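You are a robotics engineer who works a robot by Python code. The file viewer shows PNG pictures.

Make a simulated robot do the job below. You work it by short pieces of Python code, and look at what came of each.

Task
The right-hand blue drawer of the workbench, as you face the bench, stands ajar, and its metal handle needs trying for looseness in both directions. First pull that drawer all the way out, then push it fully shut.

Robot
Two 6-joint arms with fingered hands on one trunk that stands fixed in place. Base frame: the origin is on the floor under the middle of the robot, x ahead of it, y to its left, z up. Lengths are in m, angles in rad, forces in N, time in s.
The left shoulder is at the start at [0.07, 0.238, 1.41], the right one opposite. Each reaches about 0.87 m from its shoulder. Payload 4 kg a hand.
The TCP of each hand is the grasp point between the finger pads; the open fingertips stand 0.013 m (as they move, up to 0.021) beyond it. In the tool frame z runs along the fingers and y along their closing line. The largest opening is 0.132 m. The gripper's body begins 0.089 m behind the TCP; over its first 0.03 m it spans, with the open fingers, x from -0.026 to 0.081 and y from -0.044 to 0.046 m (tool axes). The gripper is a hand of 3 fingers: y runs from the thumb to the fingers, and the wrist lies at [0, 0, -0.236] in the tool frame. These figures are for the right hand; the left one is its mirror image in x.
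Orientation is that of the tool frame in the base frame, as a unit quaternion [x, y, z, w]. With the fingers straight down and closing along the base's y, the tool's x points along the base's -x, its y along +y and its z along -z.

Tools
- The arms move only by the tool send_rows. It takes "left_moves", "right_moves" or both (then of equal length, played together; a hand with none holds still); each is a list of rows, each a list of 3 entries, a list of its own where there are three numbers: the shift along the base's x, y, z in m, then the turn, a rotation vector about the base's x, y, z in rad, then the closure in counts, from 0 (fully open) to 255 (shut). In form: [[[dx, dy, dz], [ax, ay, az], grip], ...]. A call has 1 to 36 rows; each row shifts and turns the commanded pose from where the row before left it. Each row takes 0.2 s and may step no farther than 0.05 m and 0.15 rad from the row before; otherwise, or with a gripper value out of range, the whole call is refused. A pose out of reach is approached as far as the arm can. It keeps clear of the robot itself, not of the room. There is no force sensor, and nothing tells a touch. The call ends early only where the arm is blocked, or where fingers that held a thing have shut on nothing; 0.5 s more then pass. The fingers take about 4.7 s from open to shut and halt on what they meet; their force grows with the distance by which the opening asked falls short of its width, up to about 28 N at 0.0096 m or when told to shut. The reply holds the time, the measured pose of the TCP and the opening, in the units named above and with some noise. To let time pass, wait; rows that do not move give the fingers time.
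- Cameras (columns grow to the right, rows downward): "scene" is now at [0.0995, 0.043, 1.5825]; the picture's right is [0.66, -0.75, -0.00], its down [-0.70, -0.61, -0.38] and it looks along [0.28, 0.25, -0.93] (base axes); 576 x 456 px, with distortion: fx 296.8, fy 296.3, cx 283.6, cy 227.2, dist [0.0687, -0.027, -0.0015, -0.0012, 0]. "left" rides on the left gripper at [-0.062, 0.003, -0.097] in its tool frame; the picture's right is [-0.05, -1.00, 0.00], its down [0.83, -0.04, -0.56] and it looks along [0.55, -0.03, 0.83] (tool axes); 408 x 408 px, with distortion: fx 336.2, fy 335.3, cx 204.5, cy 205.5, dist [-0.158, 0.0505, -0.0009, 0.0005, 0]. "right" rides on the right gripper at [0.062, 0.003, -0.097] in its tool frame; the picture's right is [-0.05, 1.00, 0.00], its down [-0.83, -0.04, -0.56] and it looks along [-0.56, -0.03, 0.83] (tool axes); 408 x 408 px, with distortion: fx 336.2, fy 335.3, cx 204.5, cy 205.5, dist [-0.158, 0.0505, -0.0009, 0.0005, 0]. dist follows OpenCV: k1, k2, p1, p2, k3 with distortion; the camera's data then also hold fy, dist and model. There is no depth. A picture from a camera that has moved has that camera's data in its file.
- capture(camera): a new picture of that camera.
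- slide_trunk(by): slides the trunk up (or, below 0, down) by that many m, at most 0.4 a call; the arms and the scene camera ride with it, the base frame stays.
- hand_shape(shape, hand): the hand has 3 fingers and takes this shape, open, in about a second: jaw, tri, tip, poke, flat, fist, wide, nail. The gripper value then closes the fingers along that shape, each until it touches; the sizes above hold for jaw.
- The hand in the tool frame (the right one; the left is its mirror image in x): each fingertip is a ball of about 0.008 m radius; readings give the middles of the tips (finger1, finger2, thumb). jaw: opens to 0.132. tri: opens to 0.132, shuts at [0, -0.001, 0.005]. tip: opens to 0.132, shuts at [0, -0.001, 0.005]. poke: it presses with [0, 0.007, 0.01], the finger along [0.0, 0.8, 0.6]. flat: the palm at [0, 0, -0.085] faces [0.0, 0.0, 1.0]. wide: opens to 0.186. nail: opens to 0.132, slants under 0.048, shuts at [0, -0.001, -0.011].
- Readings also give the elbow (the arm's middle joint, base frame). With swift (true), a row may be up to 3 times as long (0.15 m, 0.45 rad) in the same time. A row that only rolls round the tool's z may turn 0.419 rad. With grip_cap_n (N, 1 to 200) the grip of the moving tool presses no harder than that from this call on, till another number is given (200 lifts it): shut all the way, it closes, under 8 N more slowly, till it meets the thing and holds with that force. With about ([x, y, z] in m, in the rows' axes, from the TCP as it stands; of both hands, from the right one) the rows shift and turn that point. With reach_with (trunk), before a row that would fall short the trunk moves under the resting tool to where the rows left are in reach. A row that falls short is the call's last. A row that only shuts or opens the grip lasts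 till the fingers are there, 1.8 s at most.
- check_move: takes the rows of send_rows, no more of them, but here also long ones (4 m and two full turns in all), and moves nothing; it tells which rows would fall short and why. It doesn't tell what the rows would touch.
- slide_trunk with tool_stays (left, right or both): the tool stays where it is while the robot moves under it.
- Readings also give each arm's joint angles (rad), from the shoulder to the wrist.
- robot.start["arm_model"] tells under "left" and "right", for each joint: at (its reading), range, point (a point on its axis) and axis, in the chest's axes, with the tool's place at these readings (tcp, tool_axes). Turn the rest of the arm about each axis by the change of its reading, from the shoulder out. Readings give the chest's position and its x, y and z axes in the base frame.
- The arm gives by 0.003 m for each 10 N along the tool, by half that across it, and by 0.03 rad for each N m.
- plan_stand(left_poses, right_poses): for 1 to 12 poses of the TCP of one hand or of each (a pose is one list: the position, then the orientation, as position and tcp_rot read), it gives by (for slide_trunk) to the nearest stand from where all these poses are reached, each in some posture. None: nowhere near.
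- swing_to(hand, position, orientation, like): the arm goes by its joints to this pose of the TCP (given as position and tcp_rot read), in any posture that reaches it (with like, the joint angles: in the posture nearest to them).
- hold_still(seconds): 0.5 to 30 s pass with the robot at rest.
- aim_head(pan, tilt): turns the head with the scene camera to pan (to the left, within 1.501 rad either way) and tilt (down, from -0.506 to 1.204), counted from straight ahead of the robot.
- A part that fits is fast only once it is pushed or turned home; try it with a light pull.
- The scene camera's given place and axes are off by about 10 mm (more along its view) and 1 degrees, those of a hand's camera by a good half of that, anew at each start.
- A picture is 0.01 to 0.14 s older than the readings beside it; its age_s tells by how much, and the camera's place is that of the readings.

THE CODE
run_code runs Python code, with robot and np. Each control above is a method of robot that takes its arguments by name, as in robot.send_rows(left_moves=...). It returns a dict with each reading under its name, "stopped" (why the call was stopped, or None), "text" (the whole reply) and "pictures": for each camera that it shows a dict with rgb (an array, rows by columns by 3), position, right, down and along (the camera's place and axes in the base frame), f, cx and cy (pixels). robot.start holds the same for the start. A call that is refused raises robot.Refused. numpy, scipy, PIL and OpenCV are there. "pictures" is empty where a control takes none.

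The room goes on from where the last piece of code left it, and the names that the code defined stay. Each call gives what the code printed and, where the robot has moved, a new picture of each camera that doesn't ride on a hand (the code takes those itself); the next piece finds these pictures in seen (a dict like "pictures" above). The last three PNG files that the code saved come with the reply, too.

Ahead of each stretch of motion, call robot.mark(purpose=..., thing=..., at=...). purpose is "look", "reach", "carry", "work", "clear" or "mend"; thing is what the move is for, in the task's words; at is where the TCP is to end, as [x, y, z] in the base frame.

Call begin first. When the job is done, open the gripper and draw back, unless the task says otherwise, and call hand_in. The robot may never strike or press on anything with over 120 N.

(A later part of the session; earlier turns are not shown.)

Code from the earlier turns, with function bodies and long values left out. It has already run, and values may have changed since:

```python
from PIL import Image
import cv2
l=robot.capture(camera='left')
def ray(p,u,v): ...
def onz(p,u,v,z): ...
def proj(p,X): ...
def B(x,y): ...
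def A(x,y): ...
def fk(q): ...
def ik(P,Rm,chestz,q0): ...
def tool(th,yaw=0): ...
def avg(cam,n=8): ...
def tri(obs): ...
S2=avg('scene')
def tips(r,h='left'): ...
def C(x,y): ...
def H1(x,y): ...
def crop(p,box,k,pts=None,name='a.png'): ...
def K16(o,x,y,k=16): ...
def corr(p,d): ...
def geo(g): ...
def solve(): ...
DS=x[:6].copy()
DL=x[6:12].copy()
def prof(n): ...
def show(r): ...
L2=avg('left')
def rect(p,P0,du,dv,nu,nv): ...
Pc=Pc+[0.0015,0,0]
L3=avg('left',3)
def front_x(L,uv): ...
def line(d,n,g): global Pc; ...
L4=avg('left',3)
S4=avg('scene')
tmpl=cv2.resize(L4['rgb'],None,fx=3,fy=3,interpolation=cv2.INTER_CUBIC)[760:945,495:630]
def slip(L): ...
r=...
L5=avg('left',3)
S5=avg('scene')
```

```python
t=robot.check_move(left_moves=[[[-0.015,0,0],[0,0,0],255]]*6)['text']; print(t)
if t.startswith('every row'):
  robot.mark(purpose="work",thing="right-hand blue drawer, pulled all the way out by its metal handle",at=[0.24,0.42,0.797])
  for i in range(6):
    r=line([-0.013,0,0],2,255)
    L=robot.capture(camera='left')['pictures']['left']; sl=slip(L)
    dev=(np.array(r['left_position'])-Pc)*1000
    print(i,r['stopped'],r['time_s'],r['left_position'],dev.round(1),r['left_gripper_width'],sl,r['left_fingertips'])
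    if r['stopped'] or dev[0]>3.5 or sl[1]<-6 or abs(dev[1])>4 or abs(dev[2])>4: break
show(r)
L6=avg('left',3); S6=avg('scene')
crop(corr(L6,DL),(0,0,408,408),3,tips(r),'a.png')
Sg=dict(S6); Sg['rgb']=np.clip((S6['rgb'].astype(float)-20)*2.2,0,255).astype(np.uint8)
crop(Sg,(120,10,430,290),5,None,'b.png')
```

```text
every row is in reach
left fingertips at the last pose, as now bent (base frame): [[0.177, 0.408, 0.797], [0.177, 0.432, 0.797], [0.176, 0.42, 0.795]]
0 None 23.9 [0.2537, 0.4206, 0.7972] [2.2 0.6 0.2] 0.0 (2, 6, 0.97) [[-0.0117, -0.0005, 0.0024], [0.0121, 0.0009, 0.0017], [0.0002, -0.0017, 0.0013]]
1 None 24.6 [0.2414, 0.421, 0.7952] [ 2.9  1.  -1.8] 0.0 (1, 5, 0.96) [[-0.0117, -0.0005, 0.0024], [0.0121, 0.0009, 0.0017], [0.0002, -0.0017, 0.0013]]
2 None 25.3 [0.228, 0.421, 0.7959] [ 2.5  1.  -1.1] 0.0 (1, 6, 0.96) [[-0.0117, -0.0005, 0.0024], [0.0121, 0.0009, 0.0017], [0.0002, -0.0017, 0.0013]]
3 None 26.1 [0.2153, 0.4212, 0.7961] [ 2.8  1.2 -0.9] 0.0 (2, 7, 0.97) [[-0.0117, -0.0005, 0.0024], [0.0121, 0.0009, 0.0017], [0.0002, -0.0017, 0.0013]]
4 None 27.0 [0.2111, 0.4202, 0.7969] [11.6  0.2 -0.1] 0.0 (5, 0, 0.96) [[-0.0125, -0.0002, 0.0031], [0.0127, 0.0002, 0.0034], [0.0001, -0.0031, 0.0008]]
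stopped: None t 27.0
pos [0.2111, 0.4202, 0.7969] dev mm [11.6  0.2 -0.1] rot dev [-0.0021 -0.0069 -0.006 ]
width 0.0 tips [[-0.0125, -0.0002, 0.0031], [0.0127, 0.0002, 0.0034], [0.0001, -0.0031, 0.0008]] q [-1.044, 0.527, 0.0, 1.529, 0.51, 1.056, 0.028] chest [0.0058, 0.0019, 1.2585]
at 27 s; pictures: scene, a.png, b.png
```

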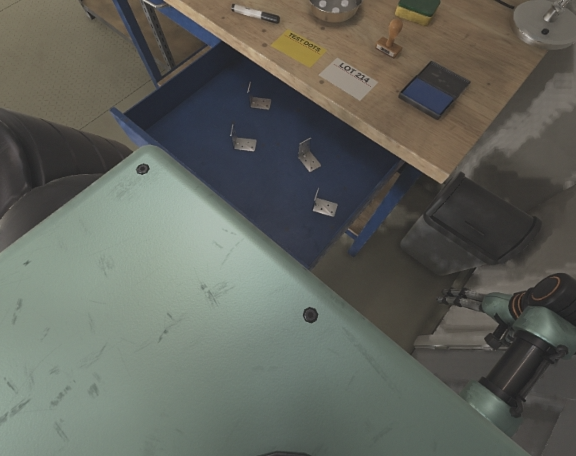

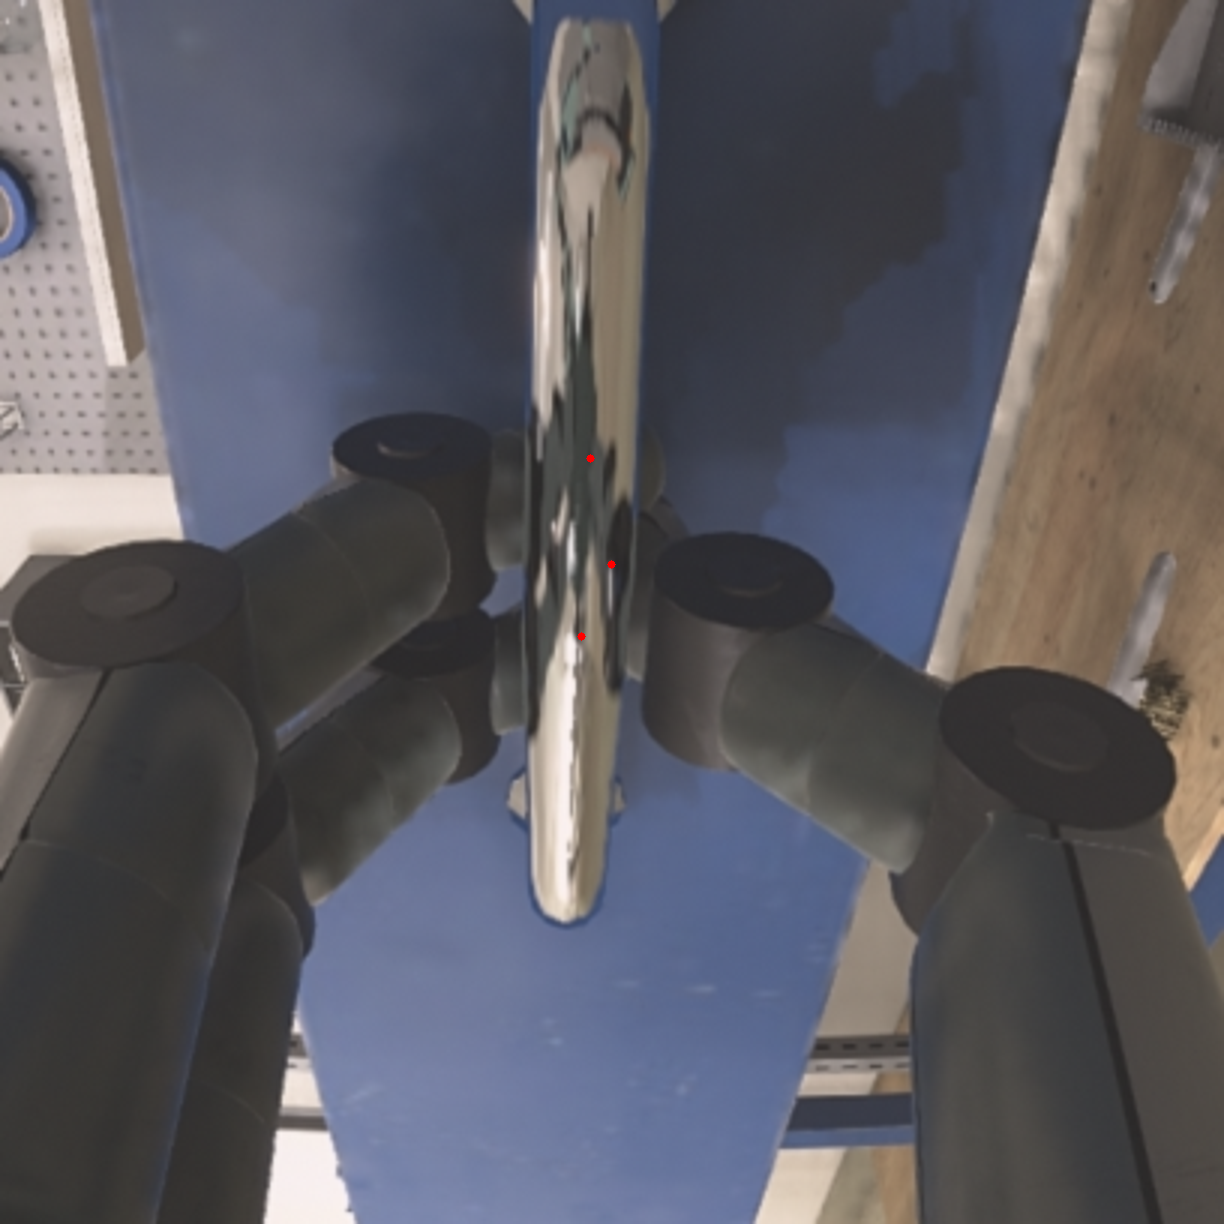

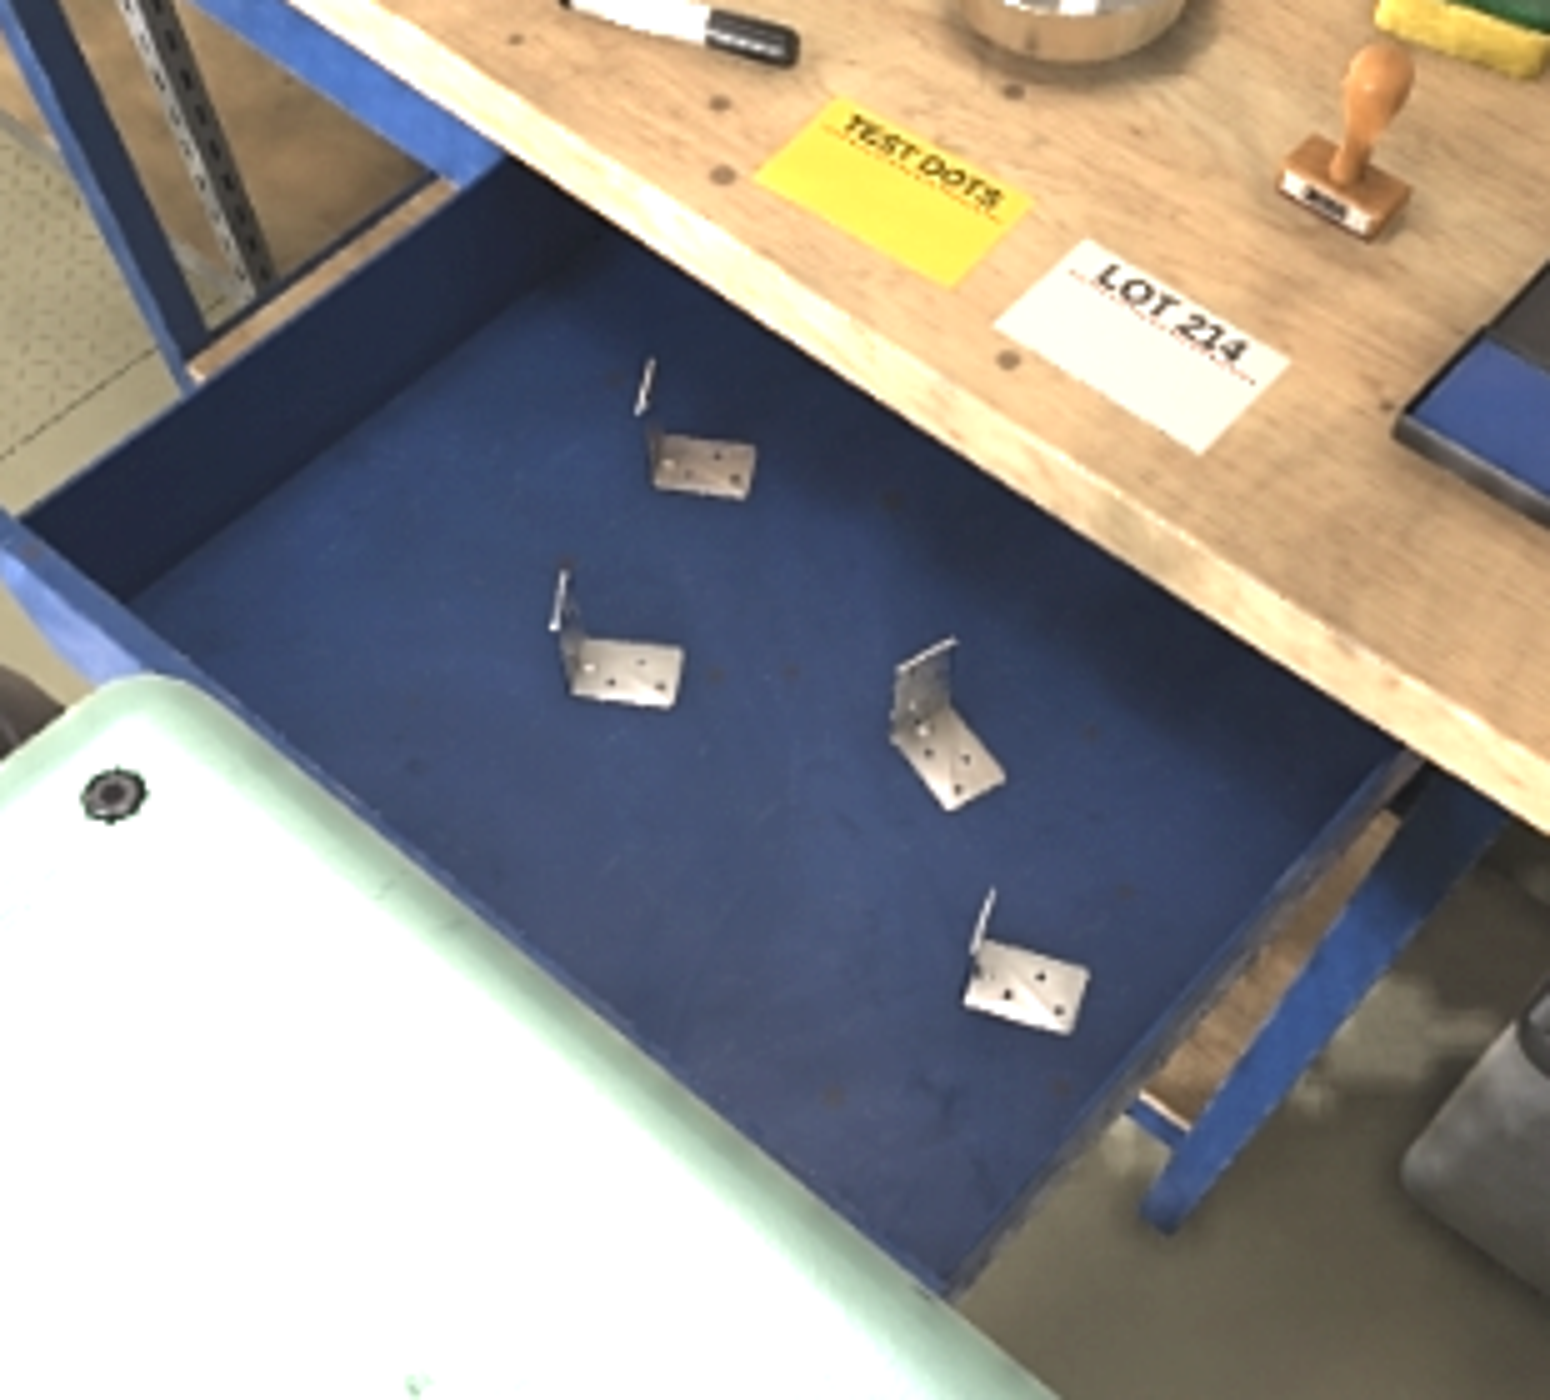

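```python
print('rosette at stop',front_x(L6,A(566,798)))
pl=l['pictures']['left']; print('column foot',[onz(pl,310,168,z) for z in (0.25,0.35)])
robot.mark(purpose="reach",thing="metal handle of the right-hand blue drawer, taken between the fingertips for pushing",at=[0.193,0.42,0.798])
Z=[0,0,0]
r=robot.send_rows(left_moves=[[[0.009,0,0],Z,255],[Z,Z,212]]); Pc=Pc+[0.009,0,0]; show(r)
if r['left_gripper_width']>0.017 and not r['stopped']:
    r=line([-0.016,0,0.001],3,212); show(r)
L7=avg('left',4)
crop(corr(L7,DL),(0,0,408,408),3,tips(r),'a.png')
```

```text
rosette at stop [0.2386 0.4853 0.7979]
column foot [array([-0.062 ,  0.0998,  0.25  ]), array([-0.0119,  0.1383,  0.35  ])]
stopped: None t 28.4
pos [0.2075, 0.4209, 0.7985] dev mm [-1.   0.9  1.5] rot dev [-0.0021 -0.0009 -0.004 ]
width 0.0222 tips [[-0.0117, 0.019, 0.0048], [0.0122, 0.0192, 0.0047], [-0.0003, -0.02, 0.0033]] q [-1.049, 0.531, 0.0, 1.538, 0.517, 1.045, 0.021] chest [0.0003, 0.0001, 1.2584]
stopped: None t 29.6
pos [0.1933, 0.4203, 0.7998] dev mm [0.8 0.3 1.8] rot dev [-0.0021 -0.0009 -0.004 ]
width 0.0221 tips [[-0.0117, 0.019, 0.0048], [0.0122, 0.0192, 0.0047], [-0.0003, -0.02, 0.0033]] q [-1.075, 0.525, 0.0, 1.524, 0.508, 1.084, 0.028] chest [0.0001, 0.0001, 1.2584]
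at 30 s; pictures: scene, a.png
```

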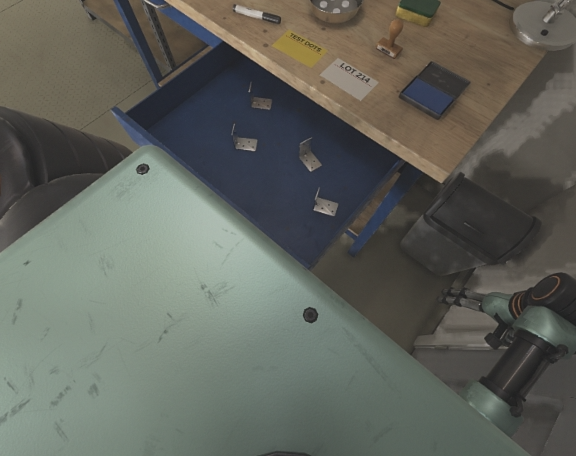

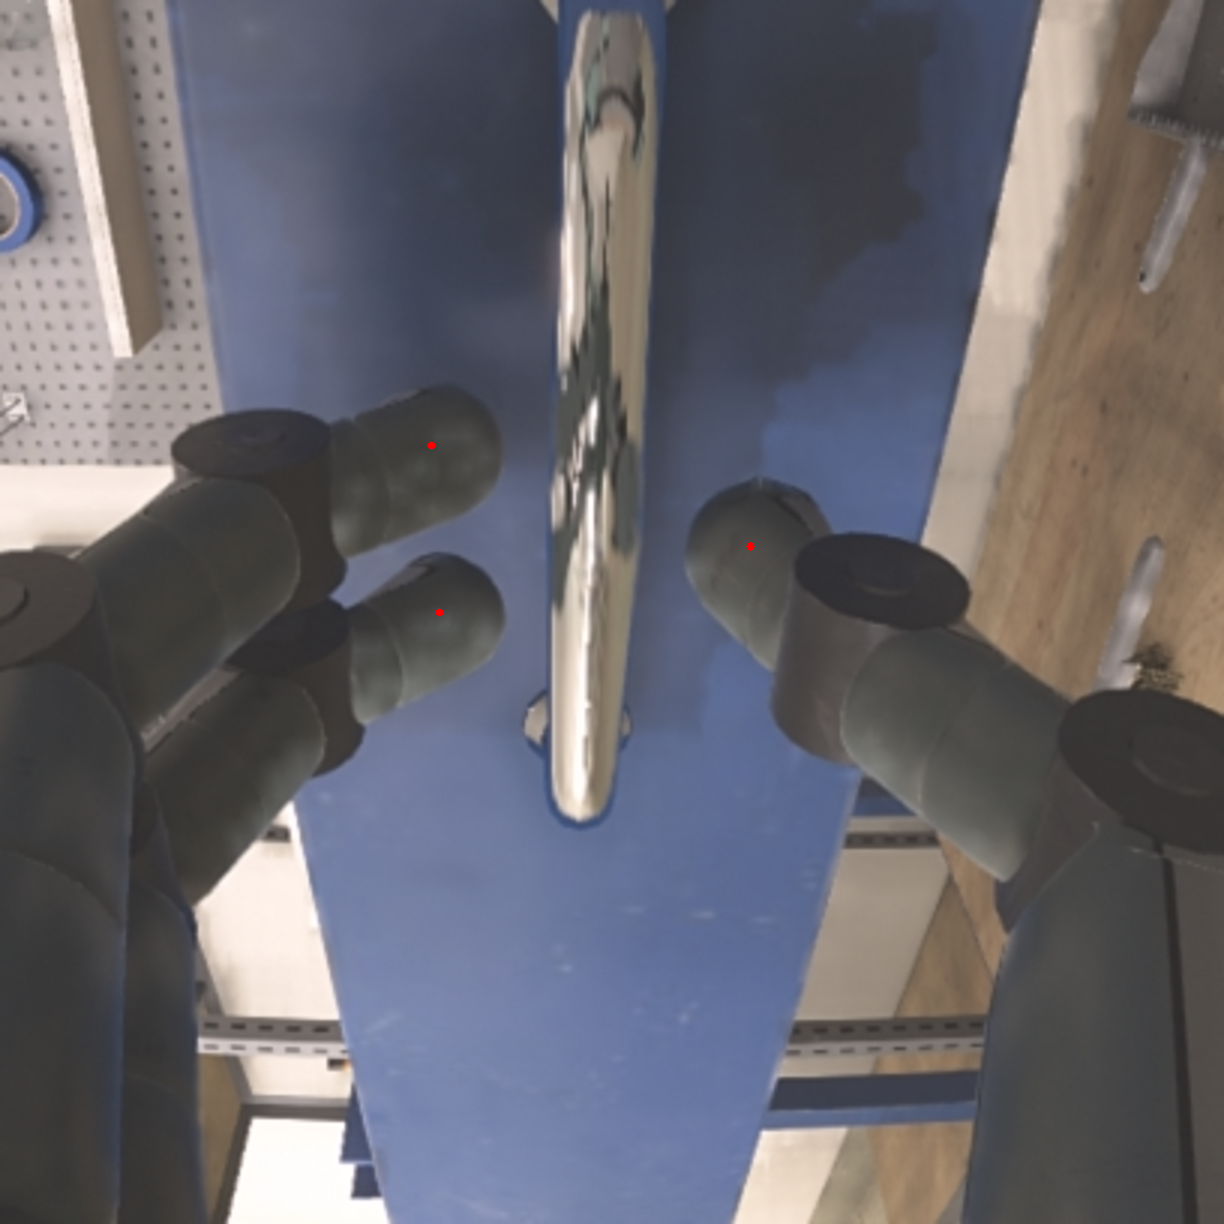

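```python
print(front_x(L7,A(579,722)), L7['position'], L2['position'], L6['position'])
# depth from the apparent height of the drawer front
def depth(L,x0):
    Lc=corr(L,DL)
    im=rect(Lc,[x0,0.44,0.798+0.08],[0,-.001,0],[0,0,-.0001],60,1600).astype(float)
    b=(im[...,2]-im[...,0]).mean(1); g=np.abs(np.gradient(cv2.GaussianBlur(b[:,None],(1,0),0,sigmaY=3)[:,0]))
    a=np.argmax(g[100:350])+100; c=np.argmax(g[1250:1500])+1250
    return (c-a)*1e-4, x0-Lc['position'][0]
for L,x0 in ((L2,.556),(L4,.444),(L6,.24),(L7,.241)):
    h,dd=depth(L,x0); print(h,dd,'cam-to-front for h=.1156:',dd*.1156/h)
```

```text
[0.2388 0.4853 0.7988] [0.093  0.3587 0.8059] [0.4158 0.3577 0.8043] [0.1132 0.3592 0.8022]
0.1187 0.14380323380669086 cam-to-front for h=.1156: 0.14004763123886657
0.117 0.1282902702389545 cam-to-front for h=.1156: 0.12675517298823197
0.11800000000000001 0.1303728546981074 cam-to-front for h=.1156: 0.12772120341611196
0.1193 0.15158221360431345 cam-to-front for h=.1156: 0.1468810049678008
at 30 s; pictures: none, as the robot has not moved
```

```python
r=robot.send_rows(left_moves=[[[0.001,0,0],Z,255]]+[[Z,Z,255]]*3,grip_cap_n=15); Pc=Pc+[0.001,0,0]; show(r)
L8=avg('left',2)
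crop(corr(L8,DL),(0,0,408,408),3,tips(r),'a.png'); print(slip(L8))
```

```text
stopped: None t 30.8
pos [0.1934, 0.4196, 0.7997] dev mm [-0.1 -0.4  1.7] rot dev [-0.0031  0.0001 -0.0049]
width 0.0064 tips [[-0.0116, 0.011, 0.0047], [0.0123, 0.012, 0.0048], [-0.0001, -0.0121, 0.0031]] q [-1.075, 0.525, 0.0, 1.525, 0.51, 1.08, 0.028] chest [0.0002, 0.0001, 1.2584]
(24, -94, 0.89)
at 31 s; pictures: scene, a.png
```

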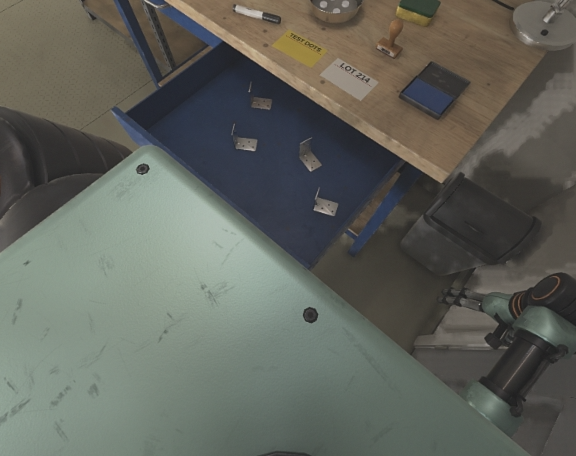

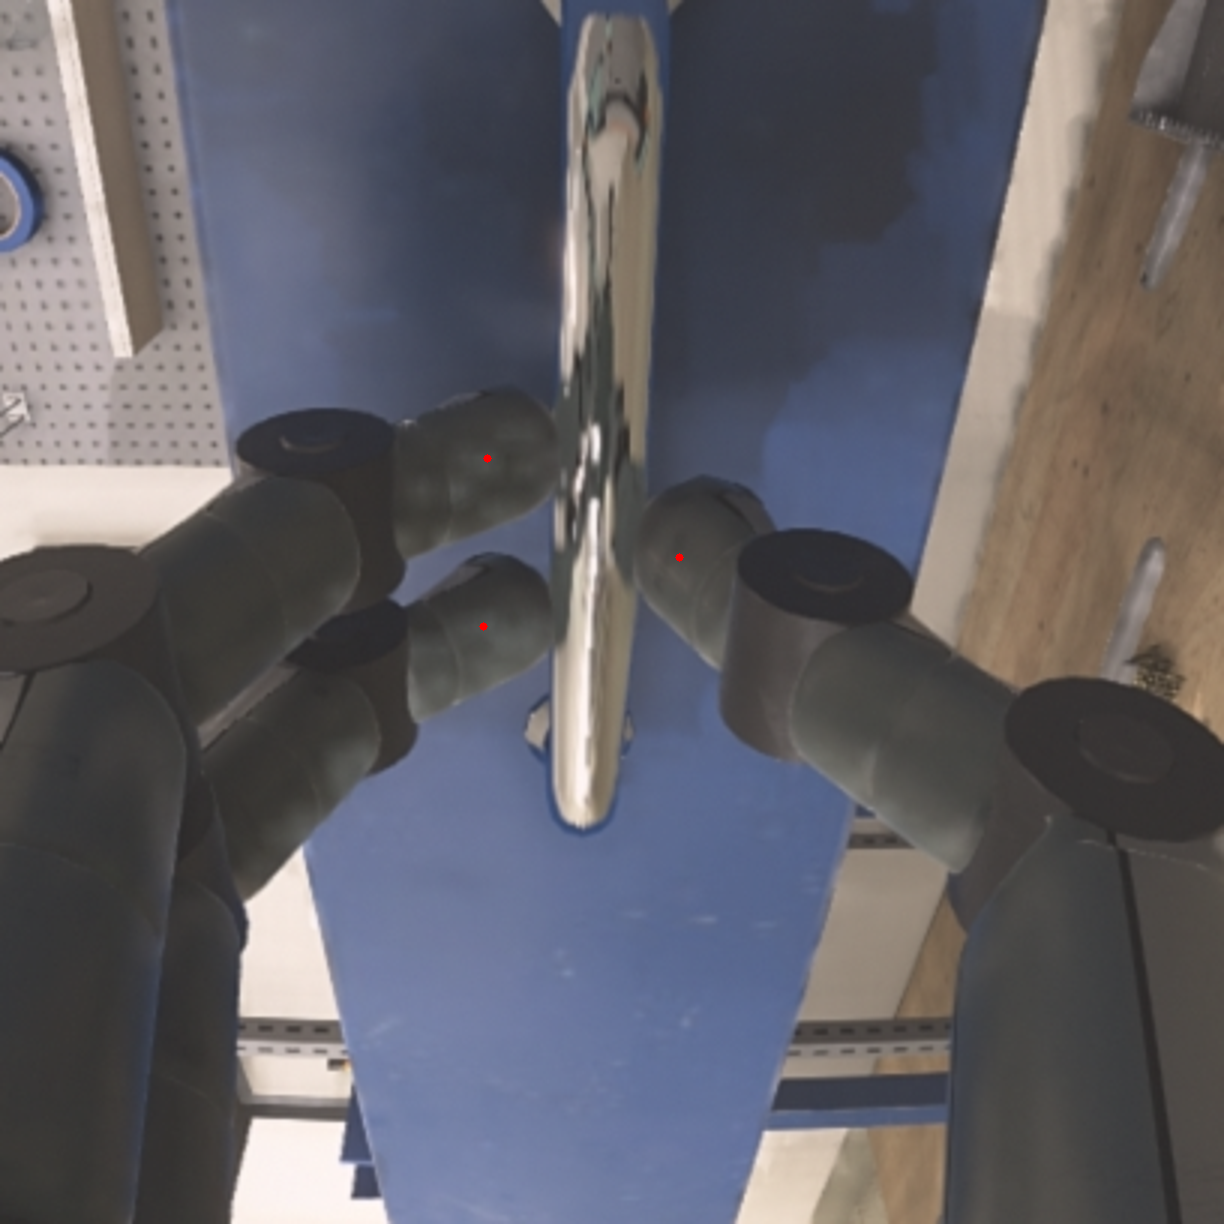

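```python
robot.mark(purpose="work",thing="right-hand blue drawer, pushed fully shut by its metal handle",at=[0.602,0.42,0.798])
r=line([0.13,0,-0.0005],11,255); show(r)
L=robot.capture(camera='left')['pictures']['left']; sl=slip(L); print(sl)
if not r['stopped'] and -115<sl[1]<-72 and abs(r['left_position'][0]-Pc[0])<0.005:
    r=line([0.245,0,0],16,255); show(r)
L9=avg('left',3); S9=avg('scene'); print(slip(L9))
crop(corr(L9,DL),(0,0,408,408),3,tips(r),'a.png')
crop(S9,(150,0,450,250),5,None,'b.png')
```

```text
stopped: None t 33.5
pos [0.322, 0.4198, 0.7969] dev mm [-1.5 -0.2 -0.6] rot dev [-0.002  -0.0029 -0.002 ]
width 0.0071 tips [[-0.0116, 0.011, 0.0047], [0.0123, 0.012, 0.0048], [-0.0004, -0.0111, 0.0039]] q [-0.833, 0.557, 0.0, 1.587, 0.56, 0.787, -0.007] chest [0.0002, 0.0007, 1.2592]
(17, -90, 0.9)
stopped: None t 37.1
pos [0.5665, 0.4204, 0.7985] dev mm [-2.   0.4  1. ] rot dev [-0.     -0.0009 -0.002 ]
width 0.0075 tips [[-0.0116, 0.011, 0.0047], [0.0123, 0.012, 0.0048], [-0.0004, -0.0111, 0.0039]] q [-0.133, 0.415, 0.0, 1.234, 0.091, 0.433, 0.332] chest [0.0004, 0.0015, 1.2585]
(18, -92, 0.9)
at 37 s; pictures: scene, a.png, b.png
```

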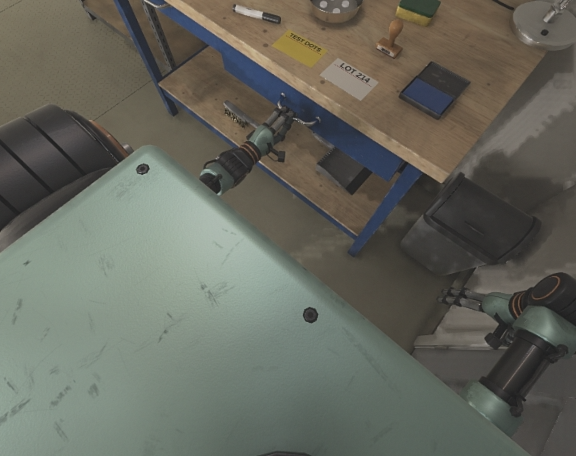

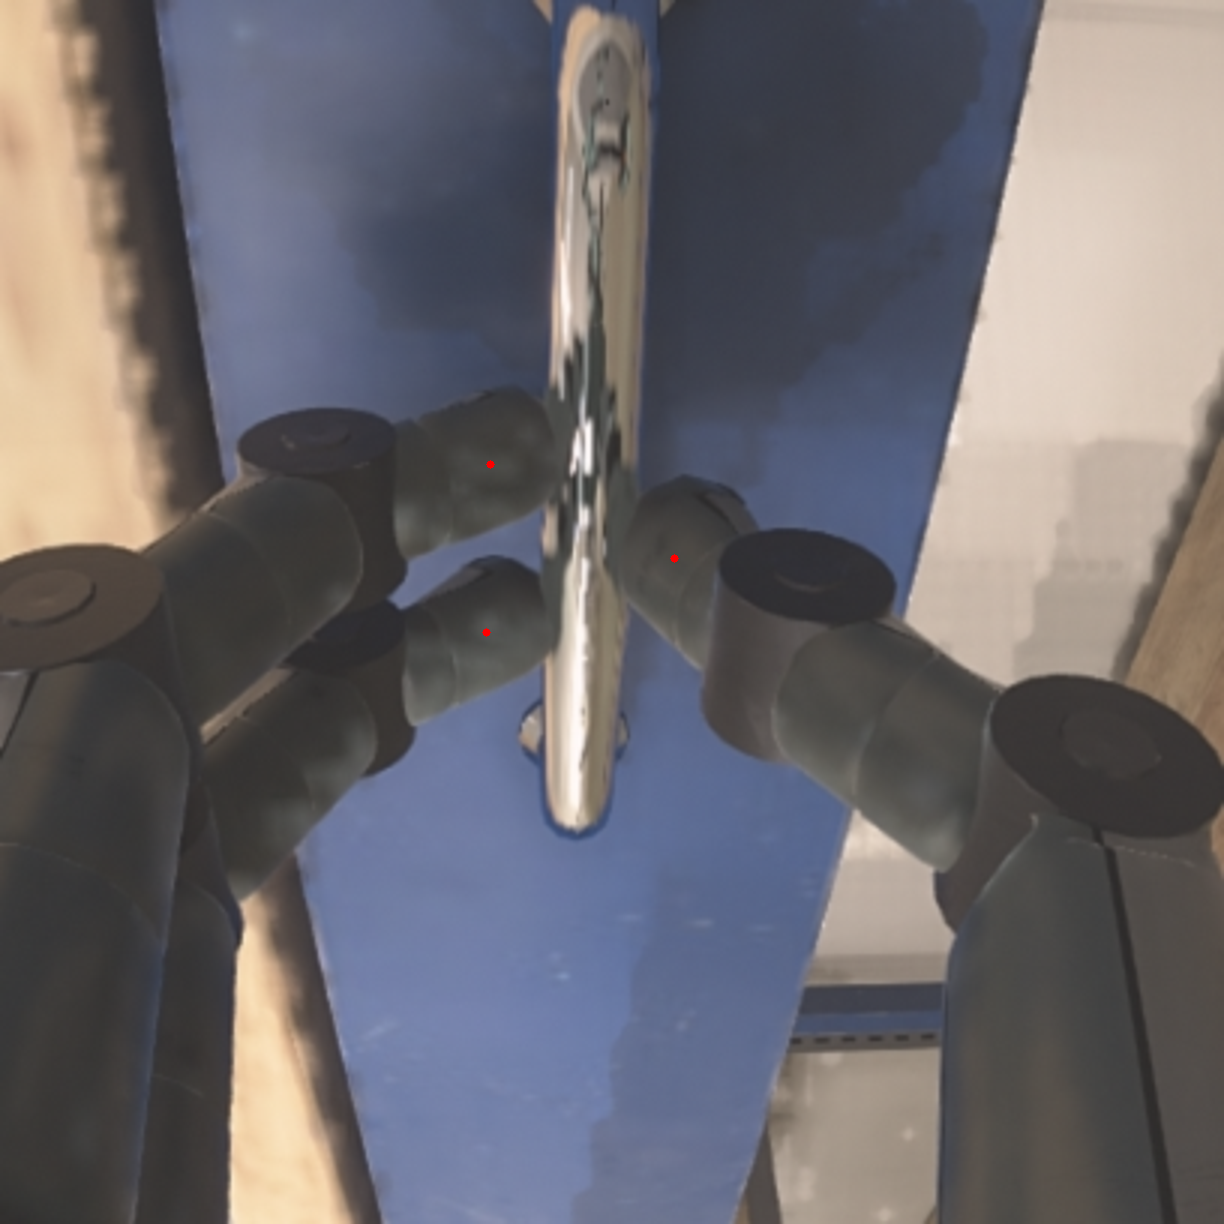

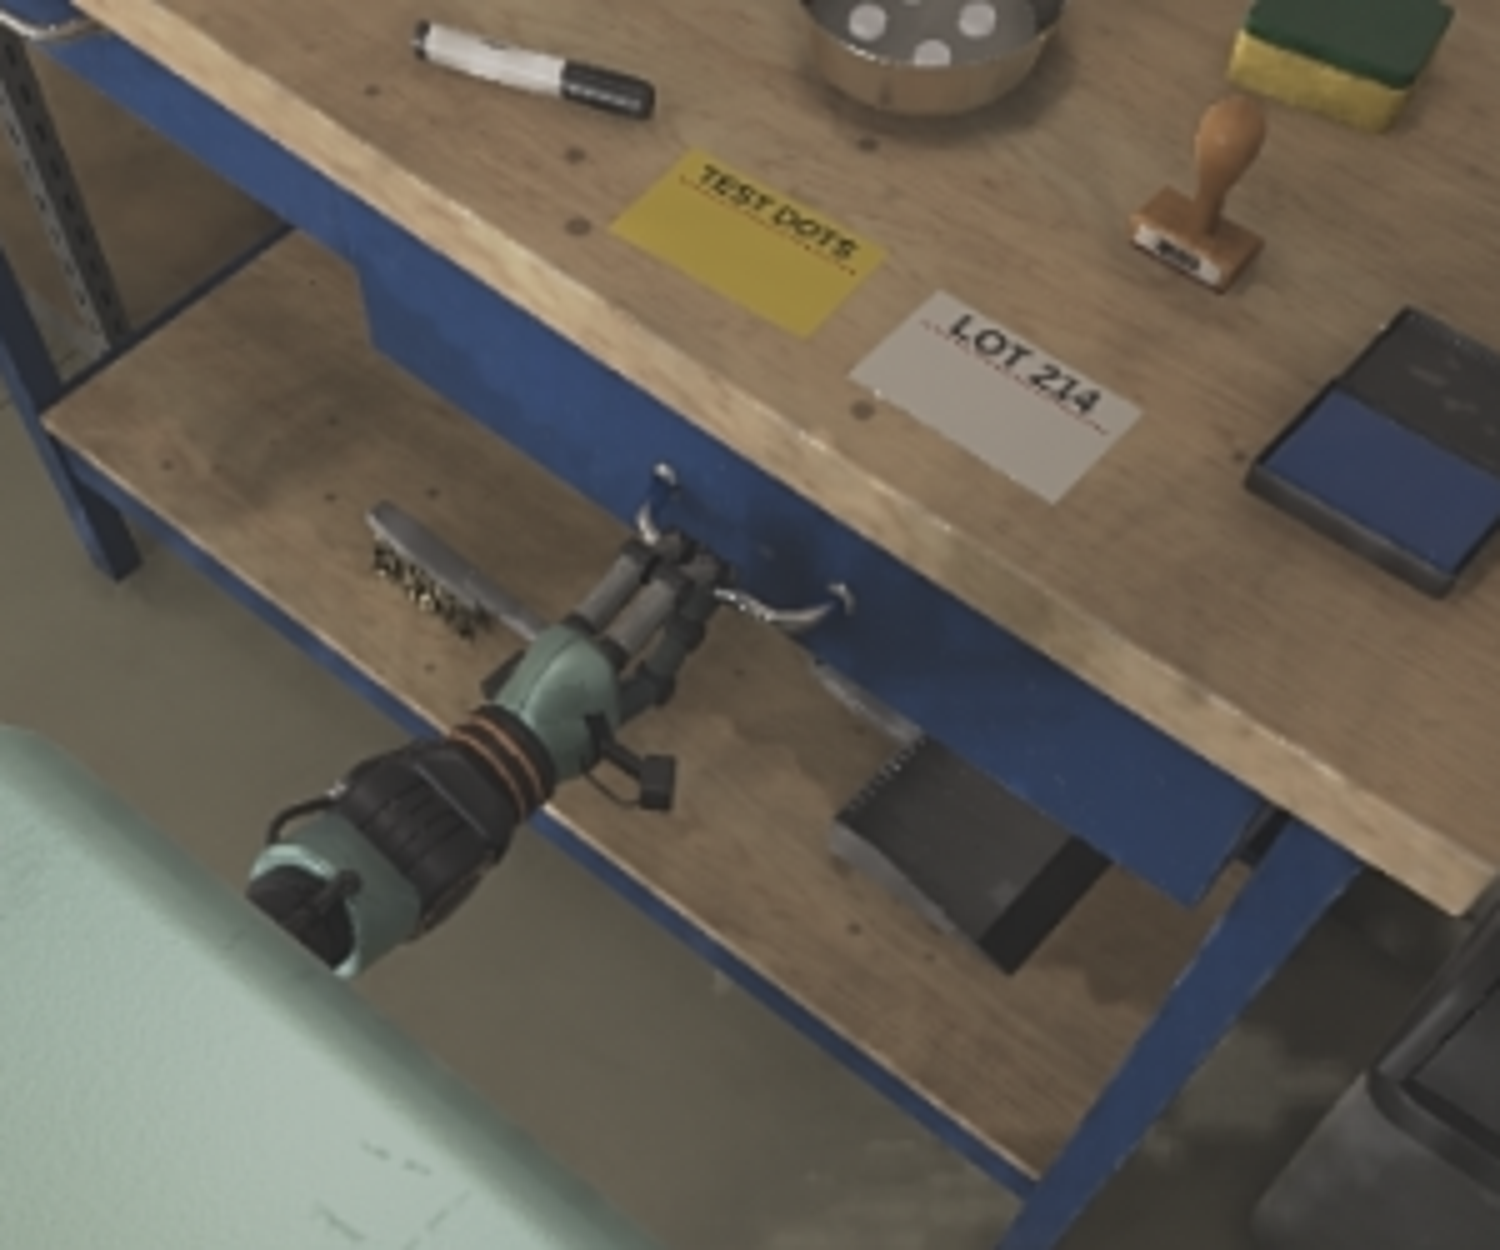

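```python
def edges(S,name=None):
    im=rect(corr(S,DS),[0.70,1.05,0.740],[0,-.001,0],[-.0005,0,0],1000,320)
    if name: Image.fromarray(im).save(name)
    b=im[...,2].astype(float)-im[...,0]
    out={}
    for y in (1.0,0.95,0.9,0.85,0.8,0.77,0.71,0.68,0.64,0.6,0.56,0.13):
        u=int((1.05-y)/.001); c=b[:,u-10:u+10].mean(1); th=(c.max()+c[-60:].mean())/2
        k=np.where(c>th)[0].max()
        if k<len(c)-1: out[y]=round(float(0.70-.0005*(k+(c[k]-th)/(c[k]-c[k+1]))),4)
    return out
print(edges(S9,'a.png'))
```

```text
{1.0: 0.6556, 0.95: 0.6561, 0.9: 0.6542, 0.85: 0.6553, 0.8: 0.6544, 0.77: 0.6368, 0.71: 0.6136, 0.68: 0.613, 0.64: 0.6128, 0.6: 0.613, 0.56: 0.6131, 0.13: 0.6128}
at 37 s; pictures: a.png
```

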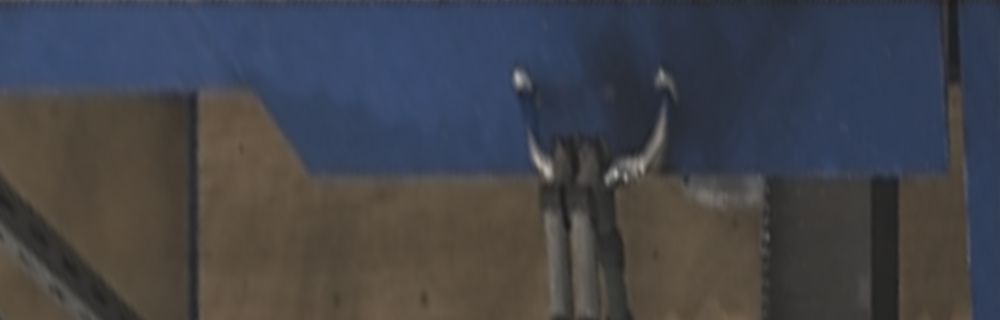

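```python
robot.mark(purpose="work",thing="right-hand blue drawer, pushed fully shut by its metal handle",at=[0.608,0.42,0.798])
st=[0.005,0.01,0.01,0.008,0.005,0.003,0.002]
r=robot.send_rows(left_moves=[[[k,0,0],Z,255] for k in st]); Pc=Pc+[sum(st),0,0]
for i in range(4):
    L=robot.capture(camera='left')['pictures']['left']; sl=slip(L); dev=(np.array(r['left_position'])-Pc)*1000
    print(r['stopped'],r['left_position'],dev.round(1),sl,r['chest position'],r['left_gripper_width'])
    if r['stopped'] or dev[0]<-4.8 or sl[1]>-80 or i==3: break
    r=line([0.004,0,0],2,255)
show(r)
L10=avg('left',3); S10=avg('scene'); print(edges(S10,'c.png'))
crop(corr(L10,DL),(0,0,408,408),3,tips(r),'a.png')
crop(S10,(150,0,450,250),5,None,'b.png')
```

```text
None [0.6096, 0.4208, 0.7974] [-1.9  0.8 -0.1] (19, -94, 0.88) [0.0012, 0.0002, 1.2589] 0.007
None [0.6092, 0.4216, 0.7975] [-6.3  1.6 -0. ] (18, -91, 0.88) [-0.0002, 0.0004, 1.2597] 0.008
stopped: None t 39.4
pos [0.6092, 0.4216, 0.7975] dev mm [-6.3  1.6 -0. ] rot dev [ 0.002   0.0011 -0.002 ]
width 0.008 tips [[-0.0116, 0.011, 0.0047], [0.0122, 0.0121, 0.0037], [-0.0004, -0.0111, 0.0039]] q [0.021, 0.379, 0.0, 1.082, -0.054, 0.44, 0.428] chest [-0.0002, 0.0004, 1.2597]
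{1.0: 0.6555, 0.95: 0.6559, 0.9: 0.6539, 0.85: 0.6552, 0.8: 0.6545, 0.77: 0.6557, 0.71: 0.6559, 0.68: 0.6556, 0.64: 0.6561, 0.6: 0.6558, 0.56: 0.6557, 0.13: 0.6554}
at 39 s; pictures: scene, c.png, a.png, b.png
```

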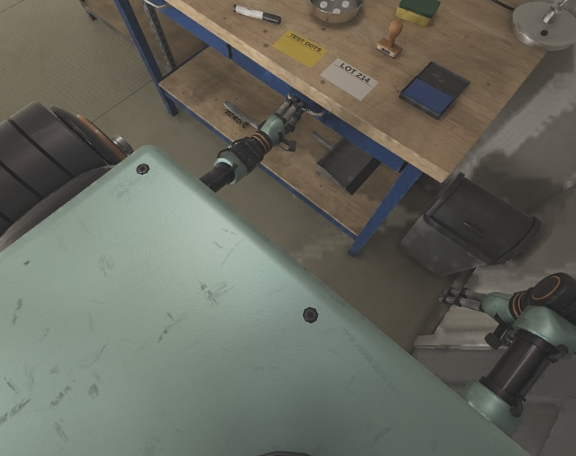

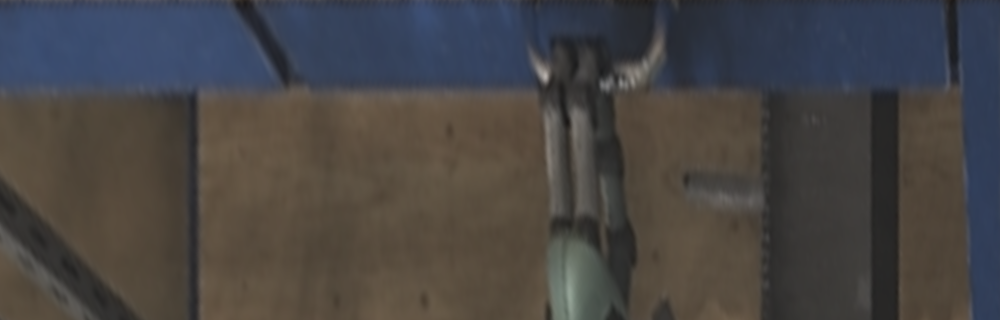

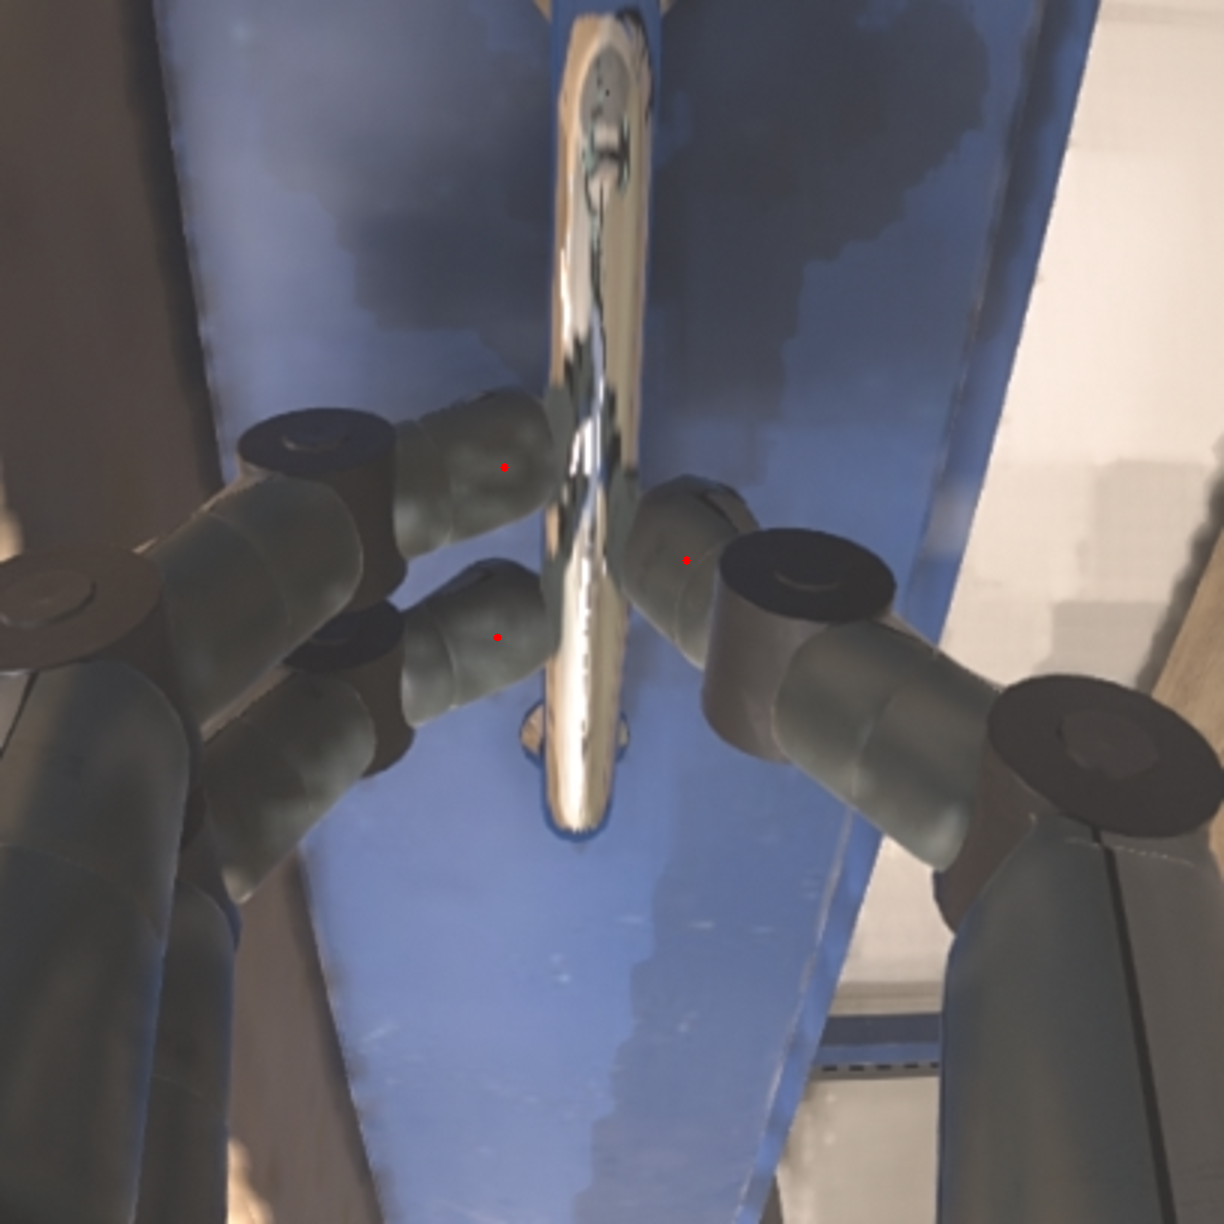

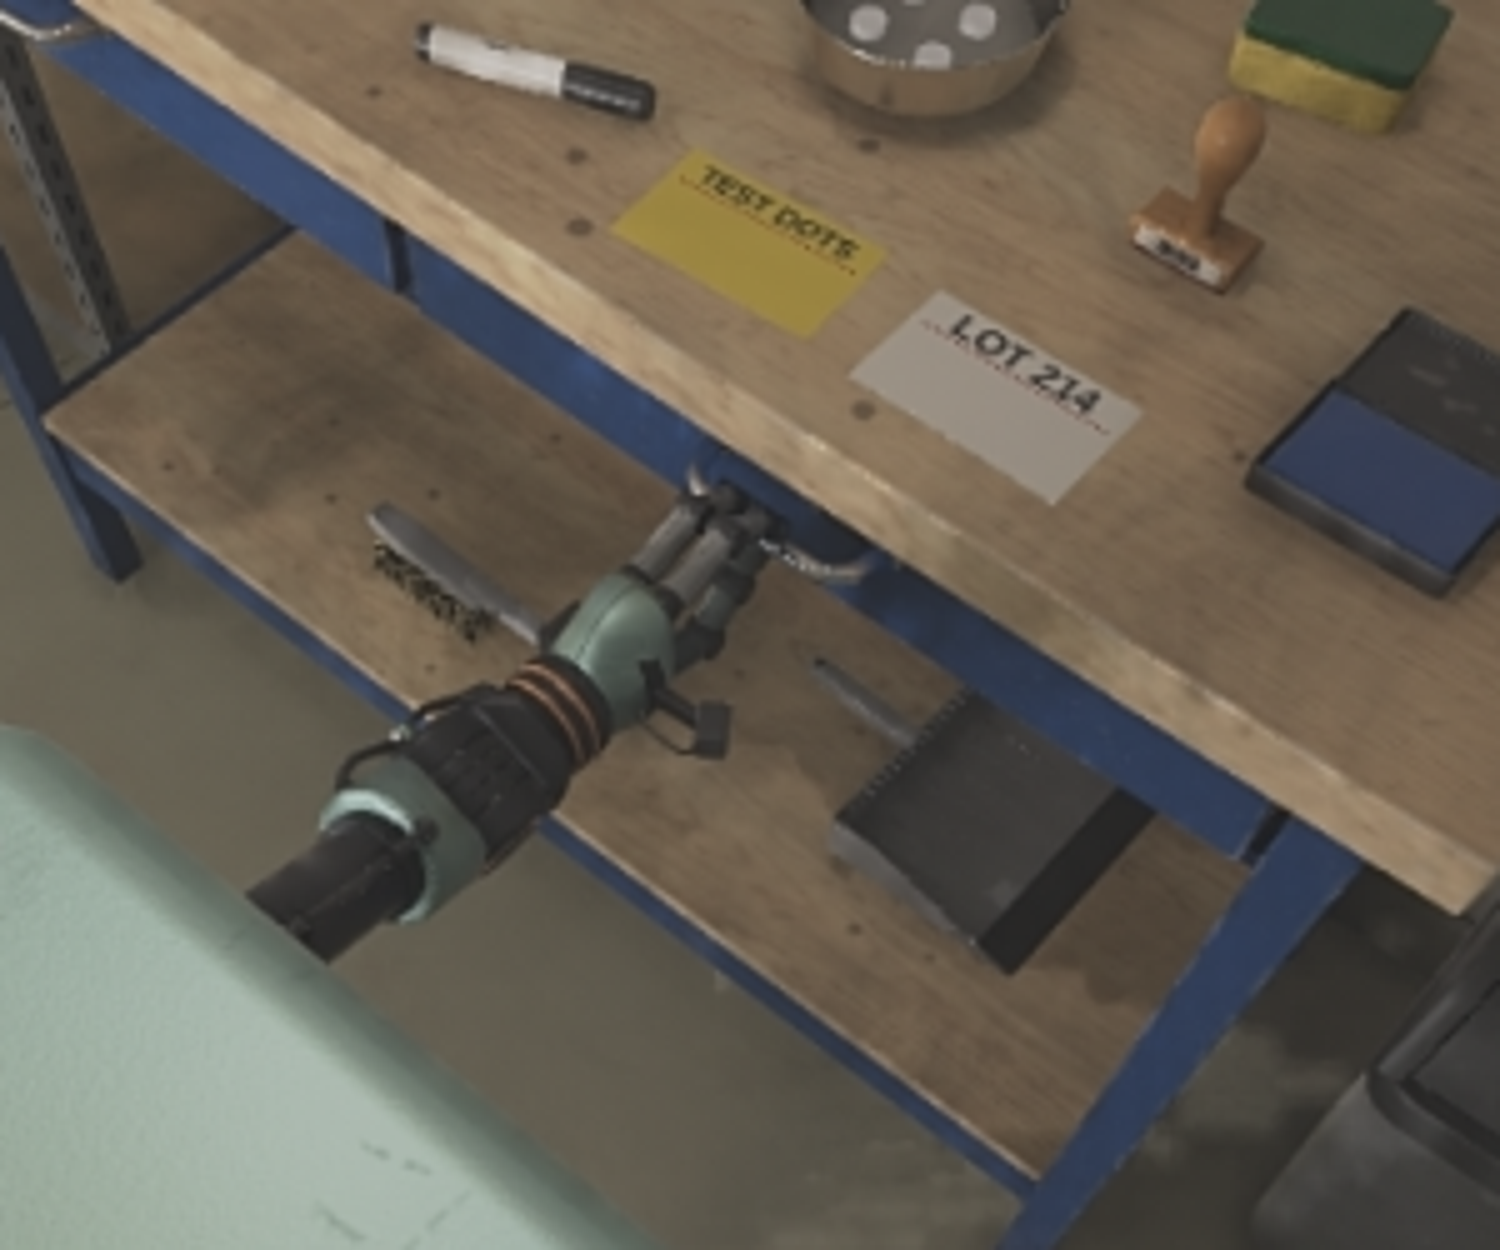

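```python
robot.mark(purpose="clear",thing="metal handle of the right-hand blue drawer",at=[0.45,0.42,0.798])
rows=[[[-0.004,0,0],Z,225],[Z,Z,200]]
n=14
rows+=[[[-0.16*w,0,0],Z,int(max(0,200-20*(i+1)))] for i,w in enumerate(prof(n))]
r=robot.send_rows(left_moves=rows); Pc=Pc+[-0.164,0,0]; show(r)
L11=avg('left',3); S11=avg('scene'); print(edges(S11,'c.png'))
crop(L11,(0,0,408,408),3,None,'a.png')
Image.fromarray(np.vstack([S2['rgb'][:280,100:],S11['rgb'][:280,100:]])).resize((1190,1400),Image.BICUBIC).save('b.png')
```

```text
stopped: None t 43.6
pos [0.4519, 0.4199, 0.7972] dev mm [ 0.4 -0.1 -0.3] rot dev [-0.003   0.0001 -0.0009]
width 0.1319 tips [[-0.0113, 0.074, 0.0061], [0.0121, 0.0742, 0.0056], [0.0003, -0.0748, 0.0038]] q [-0.492, 0.504, 0.0, 1.482, 0.426, 0.538, 0.087] chest [0.0016, 0.0009, 1.2599]
{1.0: 0.6558, 0.95: 0.6562, 0.9: 0.6544, 0.85: 0.6556, 0.8: 0.655, 0.77: 0.6555, 0.71: 0.656, 0.68: 0.6556, 0.64: 0.6559, 0.6: 0.6557, 0.56: 0.6559, 0.13: 0.6555}
at 44 s; pictures: scene, c.png, a.png, b.png
```

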